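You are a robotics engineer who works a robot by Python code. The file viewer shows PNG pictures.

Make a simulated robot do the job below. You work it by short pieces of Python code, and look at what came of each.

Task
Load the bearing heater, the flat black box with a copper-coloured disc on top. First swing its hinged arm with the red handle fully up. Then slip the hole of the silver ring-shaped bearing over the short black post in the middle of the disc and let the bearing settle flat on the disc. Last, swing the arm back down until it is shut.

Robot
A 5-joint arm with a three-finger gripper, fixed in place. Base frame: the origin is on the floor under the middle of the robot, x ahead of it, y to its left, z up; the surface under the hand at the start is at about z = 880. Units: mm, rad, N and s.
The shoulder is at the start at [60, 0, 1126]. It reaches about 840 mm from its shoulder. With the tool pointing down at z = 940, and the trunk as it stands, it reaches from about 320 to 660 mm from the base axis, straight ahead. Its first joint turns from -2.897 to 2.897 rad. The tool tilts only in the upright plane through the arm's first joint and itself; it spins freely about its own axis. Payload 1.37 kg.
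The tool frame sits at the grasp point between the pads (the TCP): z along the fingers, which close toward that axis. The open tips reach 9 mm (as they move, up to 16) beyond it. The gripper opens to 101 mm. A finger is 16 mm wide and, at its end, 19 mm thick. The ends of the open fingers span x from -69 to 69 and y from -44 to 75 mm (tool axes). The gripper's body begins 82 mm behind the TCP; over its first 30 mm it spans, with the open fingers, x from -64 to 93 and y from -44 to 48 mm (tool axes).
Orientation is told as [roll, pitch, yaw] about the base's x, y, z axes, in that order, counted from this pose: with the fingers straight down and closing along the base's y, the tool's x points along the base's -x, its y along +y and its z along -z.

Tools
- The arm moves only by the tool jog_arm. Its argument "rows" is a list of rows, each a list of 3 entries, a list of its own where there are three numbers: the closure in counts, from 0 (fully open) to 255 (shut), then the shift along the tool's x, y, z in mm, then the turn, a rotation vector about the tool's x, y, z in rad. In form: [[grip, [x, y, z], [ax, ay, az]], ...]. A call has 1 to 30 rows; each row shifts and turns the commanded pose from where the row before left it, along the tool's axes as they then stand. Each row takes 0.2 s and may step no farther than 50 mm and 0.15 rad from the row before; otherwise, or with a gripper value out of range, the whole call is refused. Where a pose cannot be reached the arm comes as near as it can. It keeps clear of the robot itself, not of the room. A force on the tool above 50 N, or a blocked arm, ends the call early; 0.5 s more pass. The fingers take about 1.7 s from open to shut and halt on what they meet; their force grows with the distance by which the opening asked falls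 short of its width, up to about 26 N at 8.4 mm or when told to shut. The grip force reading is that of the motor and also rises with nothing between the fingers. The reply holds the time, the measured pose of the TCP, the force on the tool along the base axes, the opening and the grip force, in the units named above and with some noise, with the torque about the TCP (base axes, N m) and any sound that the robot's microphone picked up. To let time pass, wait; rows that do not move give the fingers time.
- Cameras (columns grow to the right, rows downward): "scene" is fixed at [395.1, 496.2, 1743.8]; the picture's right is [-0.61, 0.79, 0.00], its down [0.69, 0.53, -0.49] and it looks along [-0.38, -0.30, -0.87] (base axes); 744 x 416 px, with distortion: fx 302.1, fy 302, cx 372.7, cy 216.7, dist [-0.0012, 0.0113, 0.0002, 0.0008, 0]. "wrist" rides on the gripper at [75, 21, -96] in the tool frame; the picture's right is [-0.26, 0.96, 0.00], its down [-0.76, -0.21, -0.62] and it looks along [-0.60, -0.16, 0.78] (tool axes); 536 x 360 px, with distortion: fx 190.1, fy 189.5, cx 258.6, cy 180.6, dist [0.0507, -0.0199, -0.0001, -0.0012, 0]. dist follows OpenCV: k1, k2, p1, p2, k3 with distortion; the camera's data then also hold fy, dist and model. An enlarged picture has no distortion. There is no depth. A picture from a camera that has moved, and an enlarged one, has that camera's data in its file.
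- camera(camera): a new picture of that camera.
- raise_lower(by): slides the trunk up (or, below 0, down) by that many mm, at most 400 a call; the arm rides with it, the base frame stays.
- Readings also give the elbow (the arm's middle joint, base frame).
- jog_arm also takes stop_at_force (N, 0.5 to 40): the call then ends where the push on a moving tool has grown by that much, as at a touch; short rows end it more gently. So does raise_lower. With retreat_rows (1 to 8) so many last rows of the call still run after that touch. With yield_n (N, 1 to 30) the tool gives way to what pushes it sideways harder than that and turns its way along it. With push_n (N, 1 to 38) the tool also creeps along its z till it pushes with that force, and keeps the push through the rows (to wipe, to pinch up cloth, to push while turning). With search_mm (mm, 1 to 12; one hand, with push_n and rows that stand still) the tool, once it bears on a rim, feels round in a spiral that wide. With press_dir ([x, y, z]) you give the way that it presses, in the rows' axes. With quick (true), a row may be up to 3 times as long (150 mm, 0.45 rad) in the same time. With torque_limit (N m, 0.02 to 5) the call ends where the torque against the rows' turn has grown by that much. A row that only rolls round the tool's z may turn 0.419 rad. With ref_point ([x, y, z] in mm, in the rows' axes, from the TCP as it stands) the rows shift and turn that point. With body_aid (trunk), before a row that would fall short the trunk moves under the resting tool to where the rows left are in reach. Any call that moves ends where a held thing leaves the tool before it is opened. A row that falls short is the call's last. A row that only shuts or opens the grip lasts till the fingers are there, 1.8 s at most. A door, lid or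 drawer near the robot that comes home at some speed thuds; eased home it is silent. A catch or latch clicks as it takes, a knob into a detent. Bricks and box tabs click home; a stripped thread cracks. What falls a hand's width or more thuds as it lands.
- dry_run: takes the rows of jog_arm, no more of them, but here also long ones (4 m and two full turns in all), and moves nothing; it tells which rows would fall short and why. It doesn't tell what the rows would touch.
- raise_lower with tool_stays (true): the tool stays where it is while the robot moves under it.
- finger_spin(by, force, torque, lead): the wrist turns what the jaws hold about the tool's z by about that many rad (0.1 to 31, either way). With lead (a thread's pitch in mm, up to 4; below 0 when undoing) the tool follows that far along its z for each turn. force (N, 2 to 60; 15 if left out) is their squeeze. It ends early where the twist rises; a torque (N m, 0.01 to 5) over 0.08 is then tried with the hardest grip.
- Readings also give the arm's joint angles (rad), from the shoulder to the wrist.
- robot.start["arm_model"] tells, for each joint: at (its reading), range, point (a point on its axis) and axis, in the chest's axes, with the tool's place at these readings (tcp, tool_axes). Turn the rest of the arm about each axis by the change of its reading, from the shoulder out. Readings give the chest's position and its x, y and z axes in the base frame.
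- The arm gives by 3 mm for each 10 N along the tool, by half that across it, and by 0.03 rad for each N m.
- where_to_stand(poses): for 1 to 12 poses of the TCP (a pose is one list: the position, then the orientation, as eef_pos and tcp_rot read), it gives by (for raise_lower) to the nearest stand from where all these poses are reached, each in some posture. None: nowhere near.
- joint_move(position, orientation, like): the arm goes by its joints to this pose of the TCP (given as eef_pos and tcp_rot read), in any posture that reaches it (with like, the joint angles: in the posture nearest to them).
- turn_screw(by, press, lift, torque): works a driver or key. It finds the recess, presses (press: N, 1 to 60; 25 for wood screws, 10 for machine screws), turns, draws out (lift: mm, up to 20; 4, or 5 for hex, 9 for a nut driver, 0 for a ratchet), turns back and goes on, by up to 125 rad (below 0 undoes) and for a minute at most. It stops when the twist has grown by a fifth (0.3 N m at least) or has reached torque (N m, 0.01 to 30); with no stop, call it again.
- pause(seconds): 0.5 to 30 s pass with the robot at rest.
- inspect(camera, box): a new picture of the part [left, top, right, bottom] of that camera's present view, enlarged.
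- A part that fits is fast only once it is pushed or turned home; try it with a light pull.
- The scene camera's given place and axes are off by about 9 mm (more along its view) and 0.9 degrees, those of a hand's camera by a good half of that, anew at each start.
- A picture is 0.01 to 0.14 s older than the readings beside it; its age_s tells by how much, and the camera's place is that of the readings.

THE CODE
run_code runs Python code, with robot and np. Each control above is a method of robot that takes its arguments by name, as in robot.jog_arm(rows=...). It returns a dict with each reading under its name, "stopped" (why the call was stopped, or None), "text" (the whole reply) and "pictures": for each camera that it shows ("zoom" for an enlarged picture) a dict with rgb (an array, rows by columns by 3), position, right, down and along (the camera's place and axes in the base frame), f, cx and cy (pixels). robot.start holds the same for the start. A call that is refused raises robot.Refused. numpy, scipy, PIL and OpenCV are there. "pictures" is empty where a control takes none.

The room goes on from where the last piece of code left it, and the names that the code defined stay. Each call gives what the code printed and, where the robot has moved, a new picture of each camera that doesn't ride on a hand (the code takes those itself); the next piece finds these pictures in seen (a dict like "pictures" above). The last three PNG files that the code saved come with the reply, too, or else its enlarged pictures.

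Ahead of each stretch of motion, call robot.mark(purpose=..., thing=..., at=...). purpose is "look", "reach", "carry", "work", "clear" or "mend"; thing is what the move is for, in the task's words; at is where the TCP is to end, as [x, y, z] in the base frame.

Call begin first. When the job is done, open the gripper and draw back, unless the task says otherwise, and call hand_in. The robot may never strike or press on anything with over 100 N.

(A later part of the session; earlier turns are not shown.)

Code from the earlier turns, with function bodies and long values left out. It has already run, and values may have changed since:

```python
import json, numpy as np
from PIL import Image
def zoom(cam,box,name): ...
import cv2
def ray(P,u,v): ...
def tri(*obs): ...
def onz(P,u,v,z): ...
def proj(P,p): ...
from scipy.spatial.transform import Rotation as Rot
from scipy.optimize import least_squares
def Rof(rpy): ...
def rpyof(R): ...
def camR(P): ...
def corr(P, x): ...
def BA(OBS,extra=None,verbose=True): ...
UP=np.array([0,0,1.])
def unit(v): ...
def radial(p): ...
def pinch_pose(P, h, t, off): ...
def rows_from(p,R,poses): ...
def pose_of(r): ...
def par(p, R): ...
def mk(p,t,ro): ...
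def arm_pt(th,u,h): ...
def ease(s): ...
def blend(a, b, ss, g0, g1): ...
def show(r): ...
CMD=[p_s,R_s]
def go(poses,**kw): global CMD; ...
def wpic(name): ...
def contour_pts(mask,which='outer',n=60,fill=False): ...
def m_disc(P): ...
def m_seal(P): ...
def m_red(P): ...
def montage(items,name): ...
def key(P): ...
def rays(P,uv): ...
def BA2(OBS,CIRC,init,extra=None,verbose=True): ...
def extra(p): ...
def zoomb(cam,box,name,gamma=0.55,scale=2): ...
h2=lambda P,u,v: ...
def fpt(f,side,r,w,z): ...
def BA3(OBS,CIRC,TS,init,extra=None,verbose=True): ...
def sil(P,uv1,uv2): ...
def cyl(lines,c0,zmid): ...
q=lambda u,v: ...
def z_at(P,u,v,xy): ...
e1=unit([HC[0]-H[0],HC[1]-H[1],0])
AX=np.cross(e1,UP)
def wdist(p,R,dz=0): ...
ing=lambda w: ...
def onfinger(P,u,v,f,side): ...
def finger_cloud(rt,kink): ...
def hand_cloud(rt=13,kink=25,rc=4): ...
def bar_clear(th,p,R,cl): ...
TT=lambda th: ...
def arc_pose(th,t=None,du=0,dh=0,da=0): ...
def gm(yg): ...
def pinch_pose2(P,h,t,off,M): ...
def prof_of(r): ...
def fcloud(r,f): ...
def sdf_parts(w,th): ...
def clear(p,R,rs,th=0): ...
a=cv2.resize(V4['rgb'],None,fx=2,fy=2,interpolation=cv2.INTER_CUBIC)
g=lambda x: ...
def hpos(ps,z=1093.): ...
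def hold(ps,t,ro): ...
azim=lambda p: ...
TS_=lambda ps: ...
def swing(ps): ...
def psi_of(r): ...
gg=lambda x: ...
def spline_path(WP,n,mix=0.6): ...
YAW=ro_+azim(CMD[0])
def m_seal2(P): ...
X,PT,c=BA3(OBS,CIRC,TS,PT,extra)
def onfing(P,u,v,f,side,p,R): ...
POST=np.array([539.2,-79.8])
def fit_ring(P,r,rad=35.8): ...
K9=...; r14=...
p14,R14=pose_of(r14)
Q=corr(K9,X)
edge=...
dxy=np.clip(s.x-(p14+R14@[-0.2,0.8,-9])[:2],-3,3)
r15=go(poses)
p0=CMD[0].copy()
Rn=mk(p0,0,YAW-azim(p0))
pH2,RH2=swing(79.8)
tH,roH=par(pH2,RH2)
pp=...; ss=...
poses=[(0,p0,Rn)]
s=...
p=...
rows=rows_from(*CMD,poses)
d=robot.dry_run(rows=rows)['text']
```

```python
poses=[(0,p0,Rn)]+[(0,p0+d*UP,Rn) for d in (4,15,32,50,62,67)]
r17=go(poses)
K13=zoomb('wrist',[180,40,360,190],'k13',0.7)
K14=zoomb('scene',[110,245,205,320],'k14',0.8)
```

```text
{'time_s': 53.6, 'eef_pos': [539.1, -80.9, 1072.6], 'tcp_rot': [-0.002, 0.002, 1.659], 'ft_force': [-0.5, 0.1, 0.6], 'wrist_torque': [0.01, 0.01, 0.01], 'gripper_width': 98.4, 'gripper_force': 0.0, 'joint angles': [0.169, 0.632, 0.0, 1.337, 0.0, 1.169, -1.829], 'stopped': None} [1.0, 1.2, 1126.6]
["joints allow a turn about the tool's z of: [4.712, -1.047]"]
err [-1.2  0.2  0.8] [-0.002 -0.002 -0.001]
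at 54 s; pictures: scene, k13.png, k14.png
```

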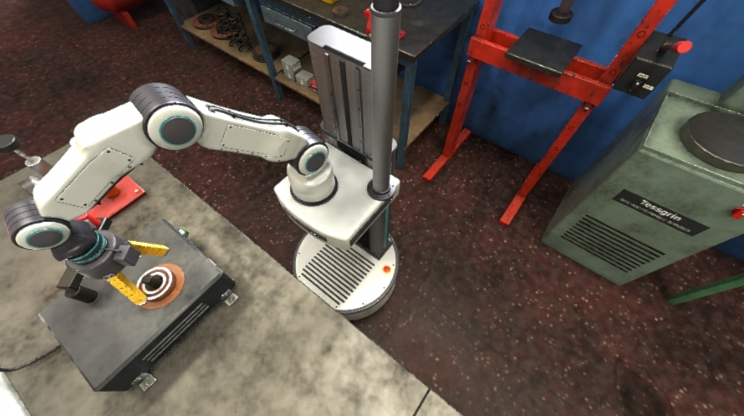

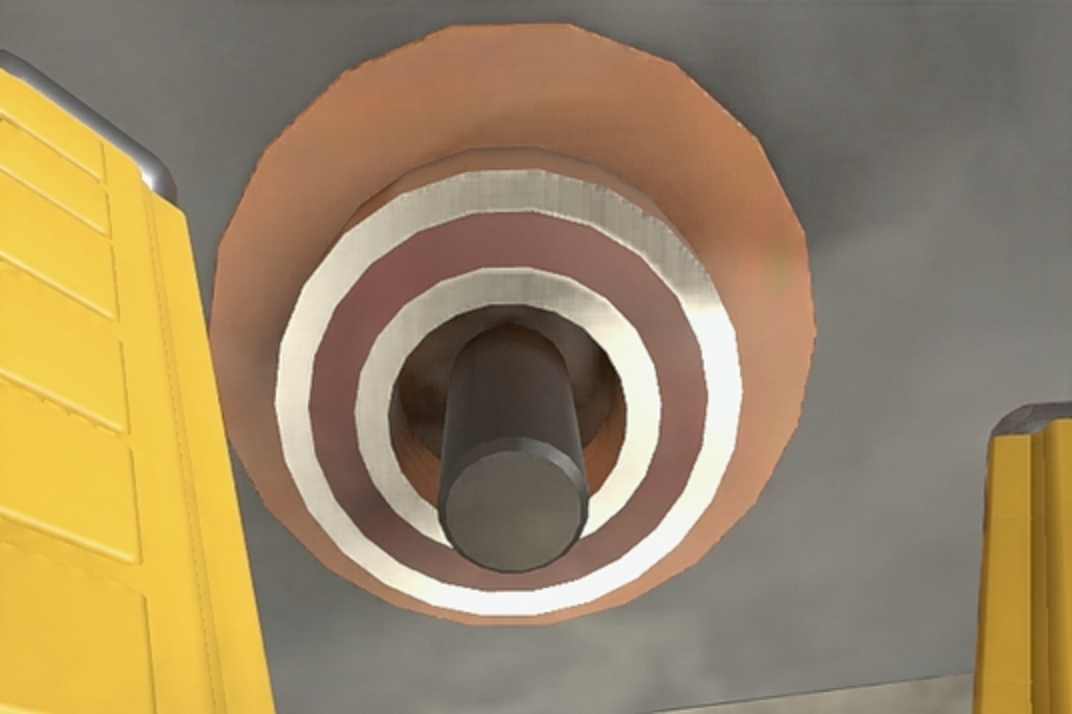

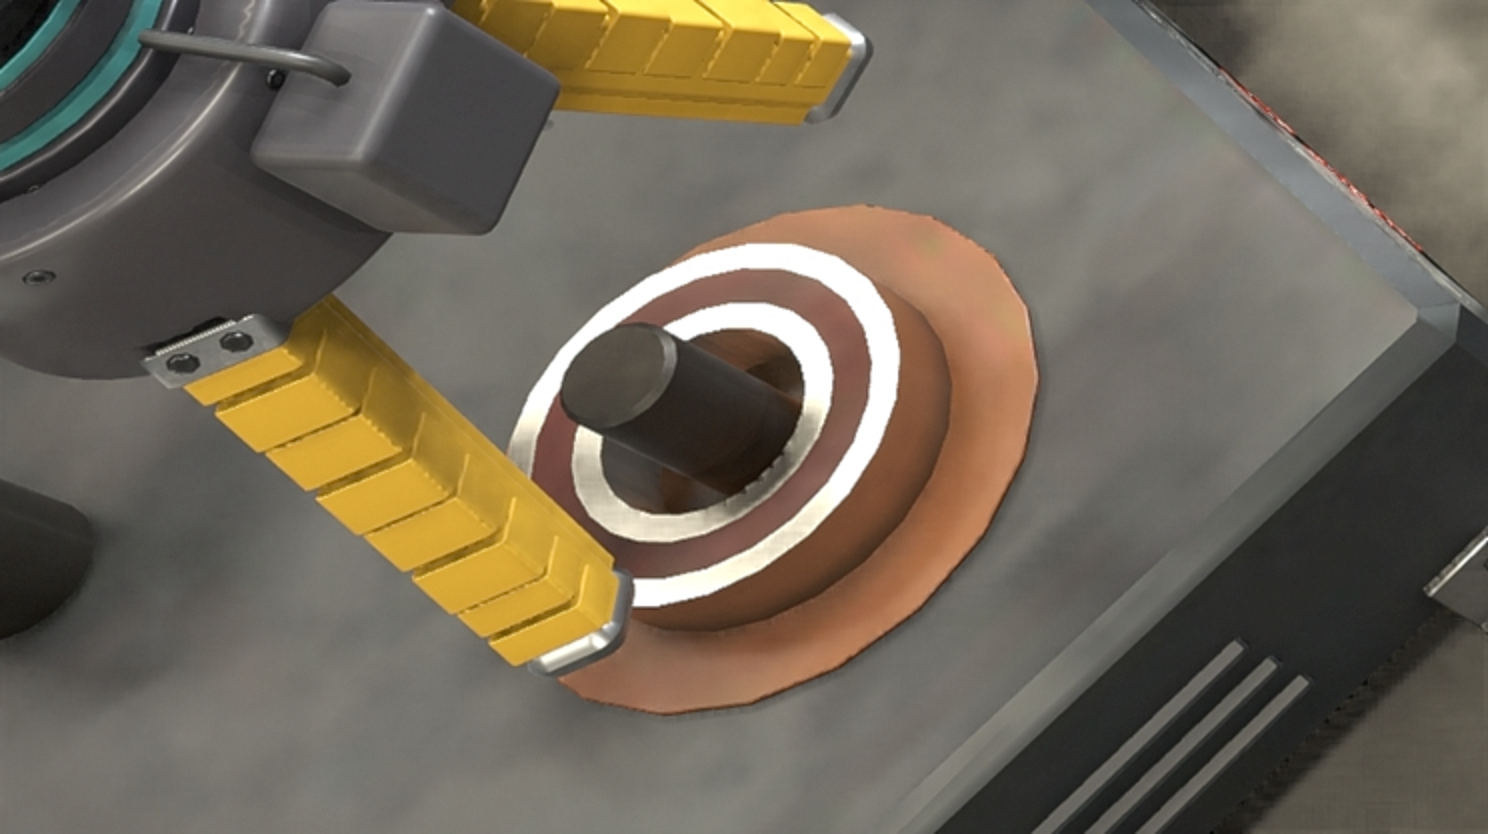

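```python
CMD[0]=CMD[0]+np.array([-0.7,0,0.4]);p0=CMD[0].copy()
ss,pp=spline_path([p0,[539,-112,1110],[534,-200,1143],pH2-42*RH2[:,2]+np.array([0,8,0]),pH2-18*RH2[:,2],pH2],15,0.6)
poses=[]
for s,p in zip(ss,pp):
    k=np.interp(s,[.1,.75],[0,1])
    poses.append((np.interp(s,[.05,.65],[0,120]),p,mk(p,tH*k,(YAW-azim(p))*(1-k)+(roH+azim(pH2)-azim(p))*k)))
print([p.round(0).tolist() for p in pp])
# clearance from the open arm
e1s,AXs=e1.copy(),AX.copy();Mz=Rot.from_rotvec([0,0,np.radians(80)]).as_matrix();e1,AX=Mz@e1s,Mz@AXs
cl_=[min(min(v) for v in clear(p,R,((99-0.387*g_)/2+5,)*3).values()) for g_,p,R in poses]
e1,AX=e1s,AXs;print(cl_)
d=robot.dry_run(rows=rows_from(*CMD,poses))['text'];print(d)
if d.startswith('every') and min(cl_)>8:
    robot.mark(purpose='reach',thing='red handle of the hinged arm',at=pH2.tolist())
    r18=go(poses+[(216,pH2,RH2)])
    W18=wpic('w18')
    V15=zoomb('scene',[30,180,230,320],'v15',0.8)
```

```text
[[540.0, -85.0, 1080.0], [539.0, -92.0, 1090.0], [539.0, -102.0, 1102.0], [539.0, -116.0, 1113.0], [538.0, -135.0, 1124.0], [537.0, -158.0, 1134.0], [535.0, -184.0, 1141.0], [533.0, -209.0, 1143.0], [530.0, -238.0, 1143.0], [527.0, -263.0, 1142.0], [526.0, -278.0, 1141.0], [527.0, -285.0, 1129.0], [528.0, -287.0, 1115.0], [529.0, -288.0, 1106.0], [530.0, -288.0, 1099.0]]
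[46.4, 47.5, 51.0, 57.7, 62.7, 64.5, 53.5, 36.5, 22.3, 19.2, 21.0, 17.7, 17.7, 17.5, 15.8]
every row is in reach
{'time_s': 62.0, 'eef_pos': [528.2, -288.0, 1100.3], 'tcp_rot': [-0.089, 0.061, 1.622], 'ft_force': [-0.1, -0.8, 2.2], 'wrist_torque': [0.08, -0.02, 0.01], 'gripper_width': 18.6, 'gripper_force': 14.1, 'joint angles': [0.552, 0.764, 0.0, 0.984, 0.0, 1.283, -2.176], 'stopped': None} [0.1, 0.4, 1125.5]
["joints allow a turn about the tool's z of: [5.061, -0.698]"]
err [-1.5  0.2  1.3] [-0.002 -0.003  0.002]
at 62 s; pictures: scene, w18.png, v15.png
```

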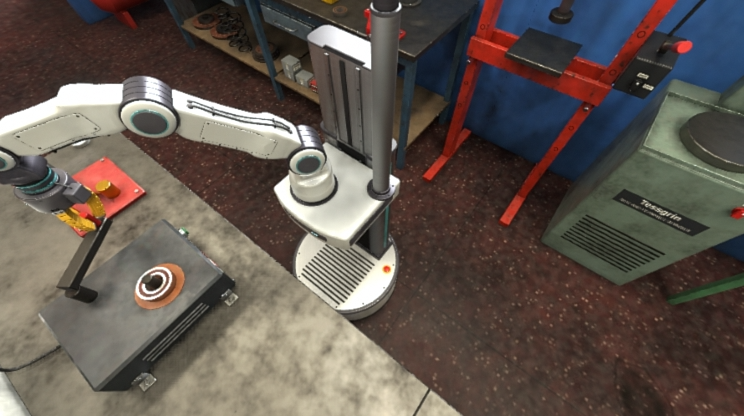

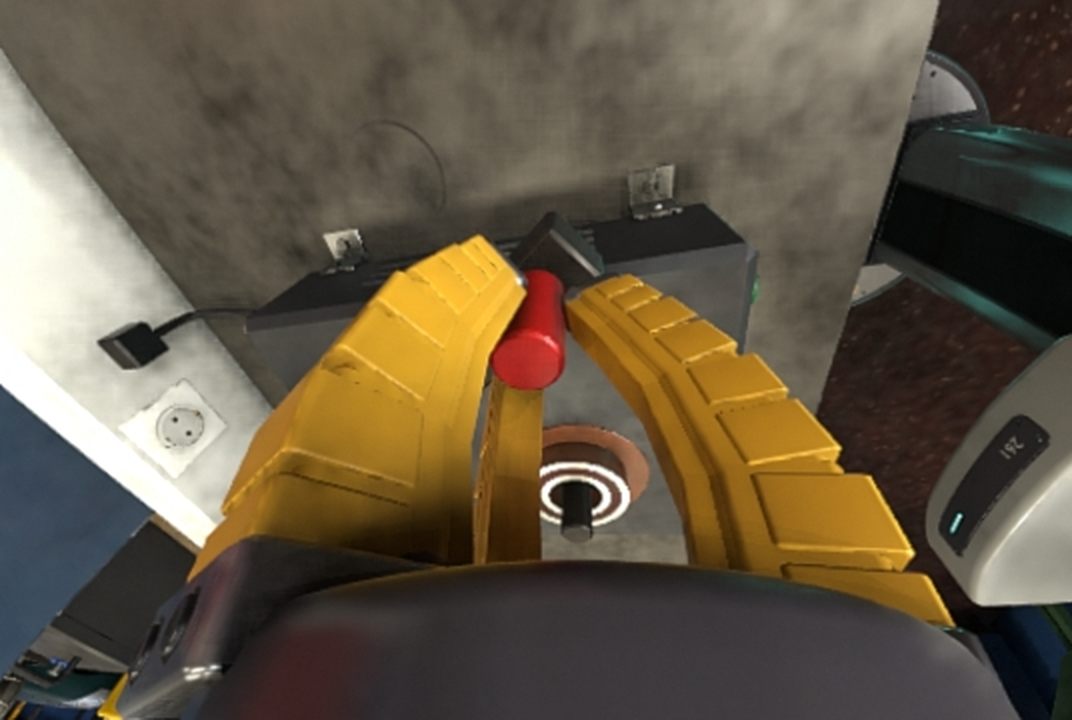

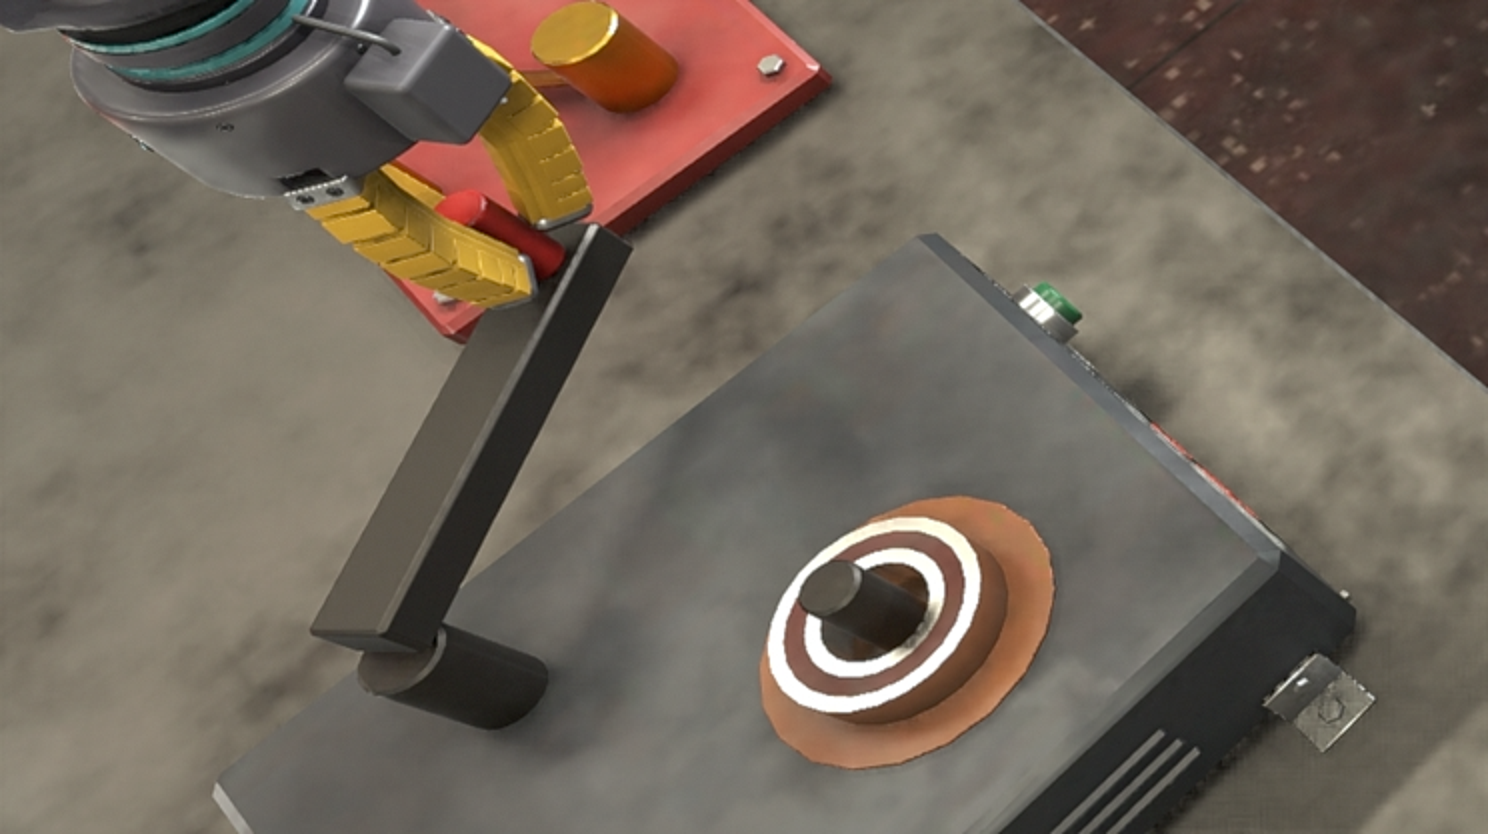

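```python
robot.mark(purpose='work',thing='hinged arm with the red handle',at=swing(0)[0].tolist())
n=20
poses=[(216,)+swing(79.8+(5-79.8)*(0.4*i/n+0.6*ease(i/n))) for i in range(1,n+1)]
r19=go(poses);print(psi_of(r19))
if not r19['stopped']:
    r20=go([(216,)+swing(ps) for ps in np.arange(4.1,-3.5,-0.9)],stop_at_force=6);print(psi_of(r20))
V16=zoomb('scene',[75,235,185,305],'v16',0.8)
b=cv2.resize(V16['rgb'],None,fx=2,fy=2,interpolation=cv2.INTER_CUBIC)
Image.fromarray(np.dstack([gg(a),gg(b),gg(b)])).save('d.png')
```

```text
{'time_s': 66.5, 'eef_pos': [530.1, -90.3, 1100.3], 'tcp_rot': [-0.048, -0.081, 0.32], 'ft_force': [2.0, -2.9, 0.7], 'wrist_torque': [-0.07, -0.03, 0.03], 'gripper_width': 18.2, 'gripper_force': 13.0, 'joint angles': [0.19, 0.525, 0.0, 1.431, 0.0, 1.093, -0.508], 'stopped': None} [0.4, 0.5, 1125.5]
["joints allow a turn about the tool's z of: [3.491, -2.443]"]
err [-0.1 -0.5  1.3] [-0.004 -0.006  0.001]
(np.float64(5.2), np.float64(163.3))
{'time_s': 68.7, 'eef_pos': [538.3, -79.9, 1101.8], 'tcp_rot': [-0.03, -0.077, 0.208], 'ft_force': [-0.1, -2.6, 0.7], 'wrist_torque': [-0.04, 0.04, 0.05], 'gripper_width': 17.7, 'gripper_force': 12.7, 'joint angles': [0.166, 0.553, 0.0, 1.381, 0.0, 1.122, -0.372], 'stopped': "stopped in row 9: the force on the tool changed by as much as was asked; the commanded pose now lies on the row's line, as far along as the tool got"} [0.3, 0.6, 1125.5]
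["joints allow a turn about the tool's z of: [3.316, -2.618]", "stopped in row 9: the force on the tool changed by as much as was asked; the commanded pose now lies on the row's line, as far along as the tool got"]
err [-7.2 -7.4  2.8] [-0.003  0.005  0.031]
(np.float64(0.5), np.float64(163.7))
at 69 s; pictures: scene, v16.png, d.png
```

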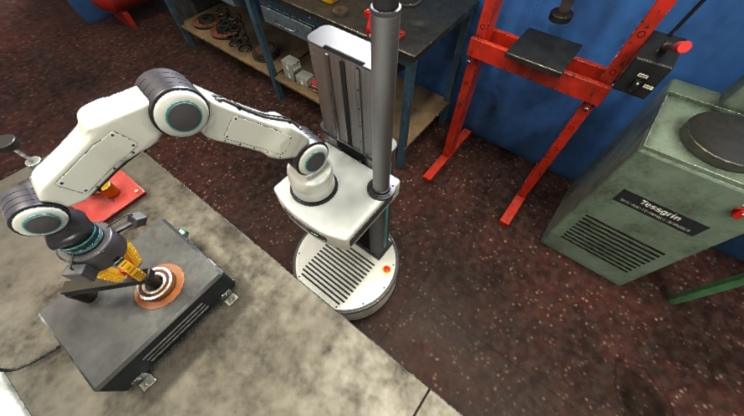

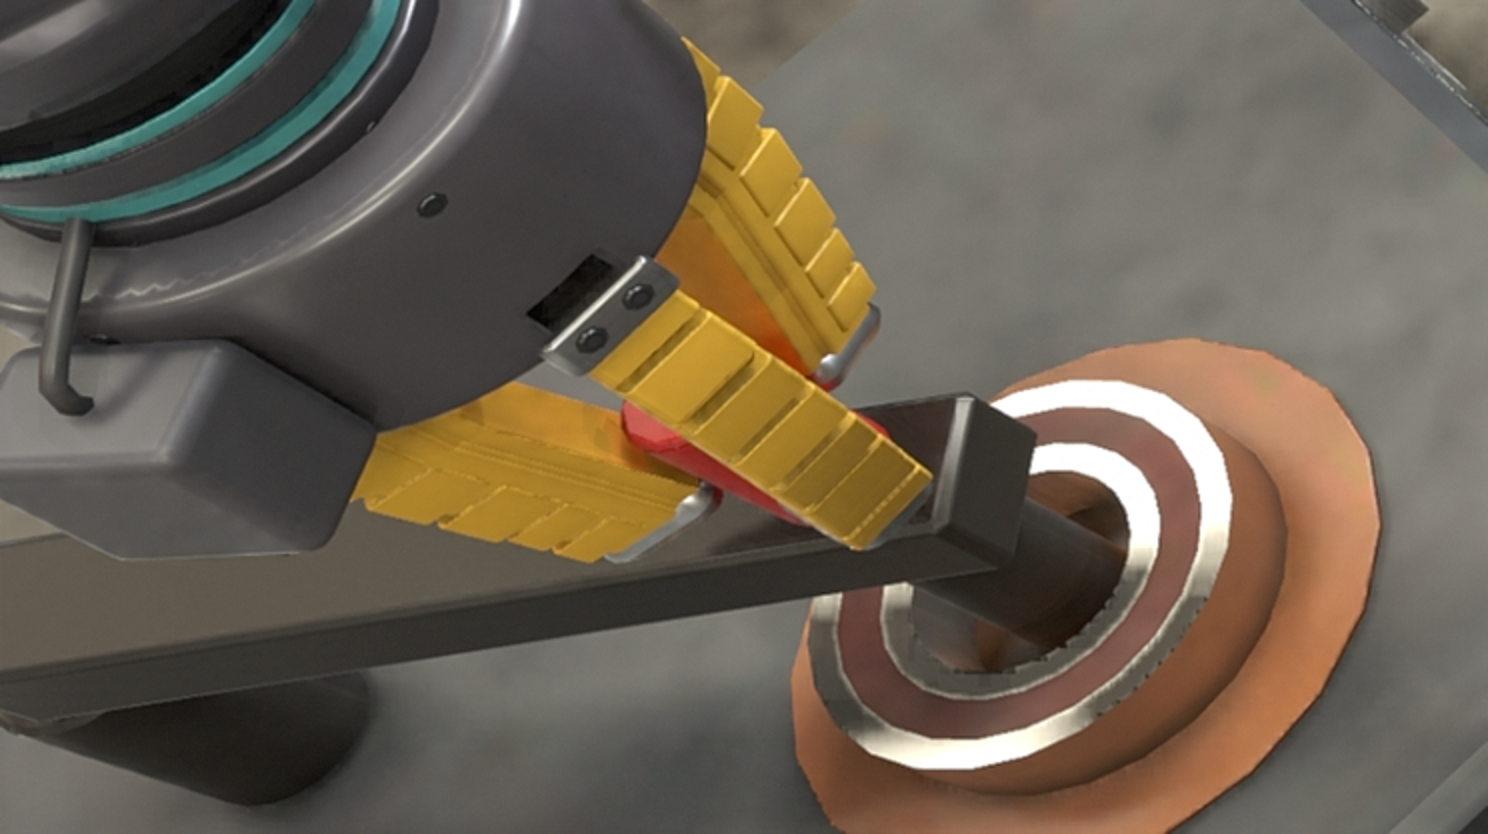

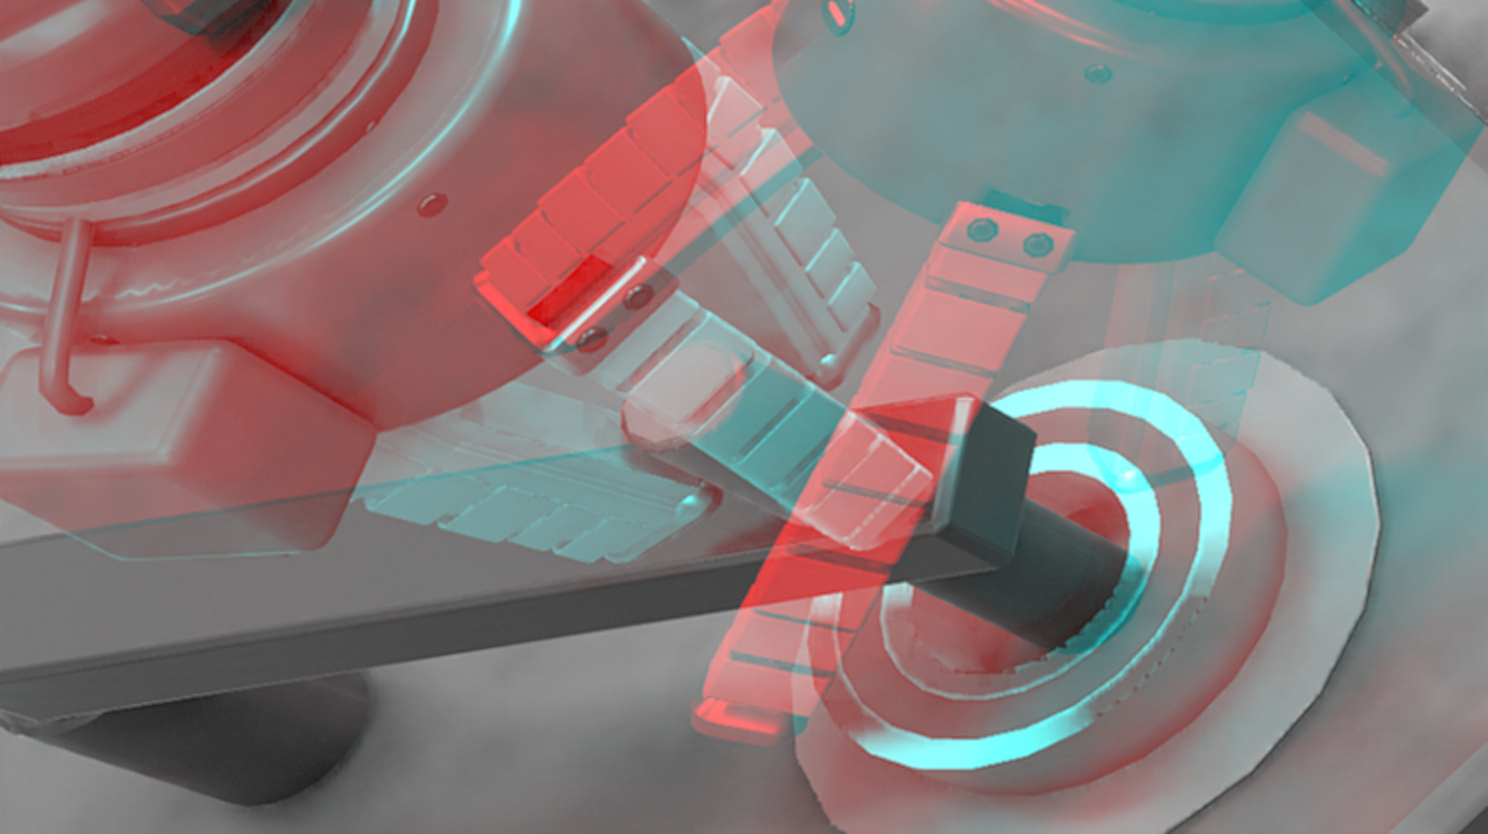

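```python
p0=CMD[0].copy();t_,ro_=par(*CMD);pE=p0+125*UP-65*radial(p0)
robot.mark(purpose='clear',thing='red handle of the hinged arm',at=pE.tolist())
ss,pp=spline_path([p0,p0-45*CMD[1][:,2],pE],8,0.8)
poses=[(120,p0,CMD[1])]+[(np.interp(s,[0,.7],[110,0]),p,mk(p,t_,ro_)) for s,p in zip(ss,pp)]
d=robot.dry_run(rows=rows_from(*CMD,poses))['text'];print(d)
if d.startswith('every'):
    r21=go(poses)
    V17=zoomb('scene',[75,235,185,305],'v17',0.8)
    b=cv2.resize(V17['rgb'],None,fx=2,fy=2,interpolation=cv2.INTER_CUBIC)
    Image.fromarray(np.dstack([gg(a),gg(b),gg(b)])).save('d.png')
    W21=wpic('w21')
```

```text
every row is in reach
{'time_s': 71.9, 'eef_pos': [473.9, -66.9, 1223.3], 'tcp_rot': [-0.035, -0.09, 0.194], 'ft_force': [0.0, -1.0, 0.1], 'wrist_torque': [-0.01, 0.0, -0.01], 'gripper_width': 98.7, 'gripper_force': 0.1, 'joint angles': [0.162, 0.293, 0.0, 1.342, 0.0, 1.412, -0.356], 'stopped': None} [-0.4, 0.6, 1127.4]
["joints allow a turn about the tool's z of: [3.316, -2.618]"]
err [-0.3  2.3 -3.5] [-0.002 -0.014 -0.014]
at 72 s; pictures: scene, v17.png, d.png, w21.png
```

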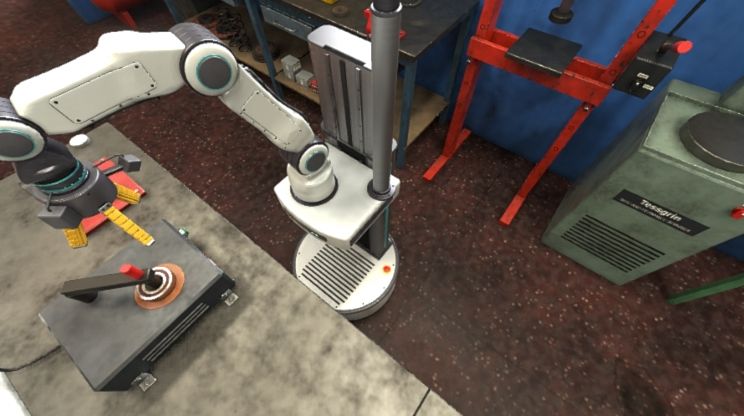

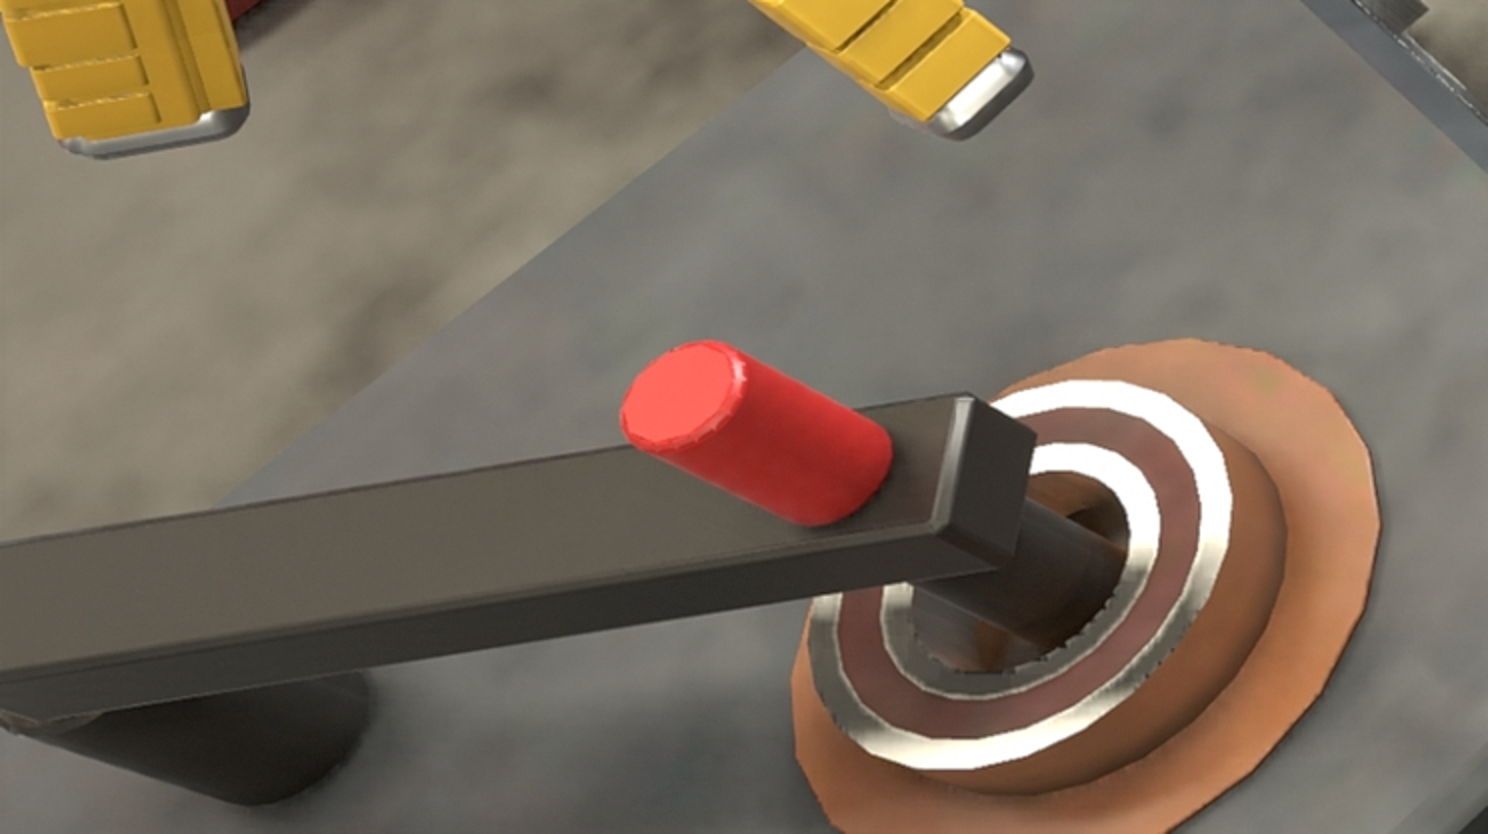

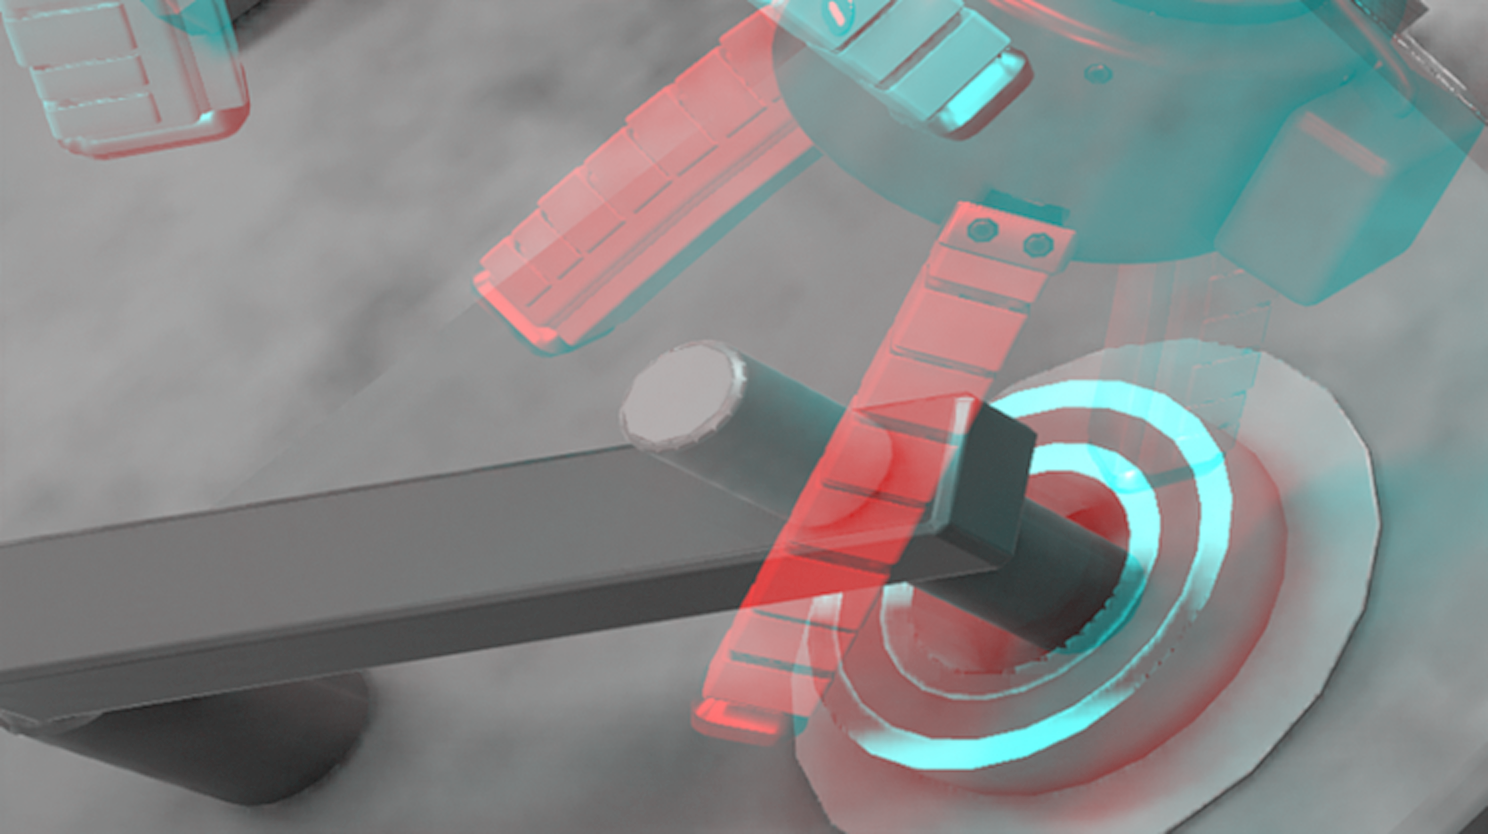

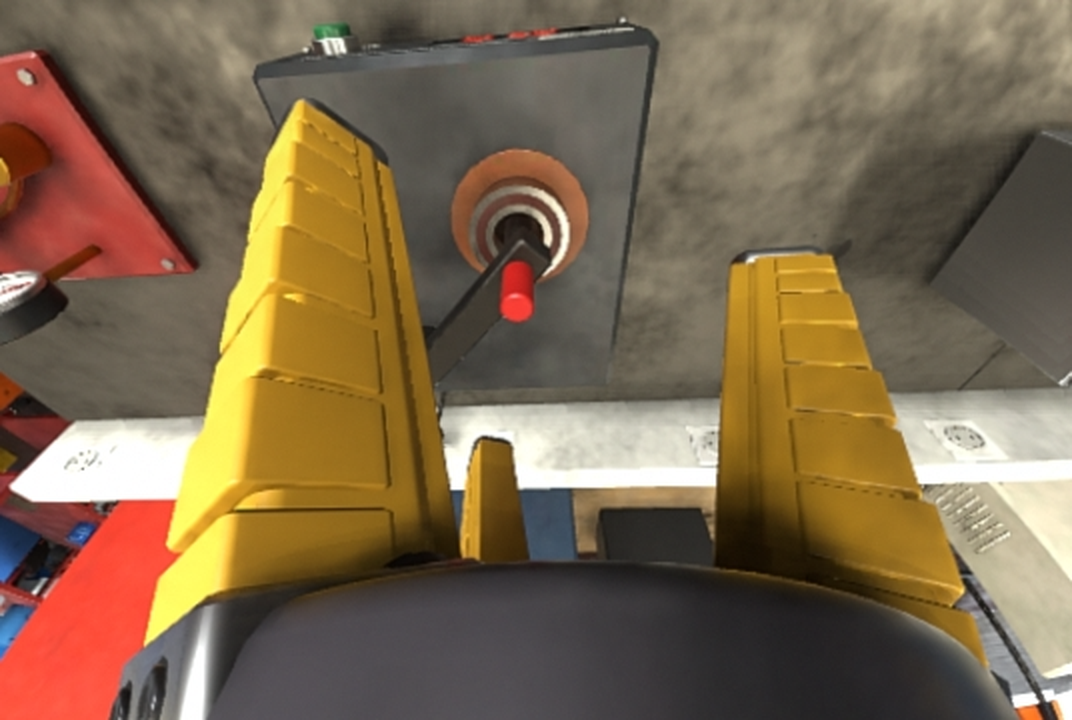

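Request:
hand_in()

```text
Handed in.
```

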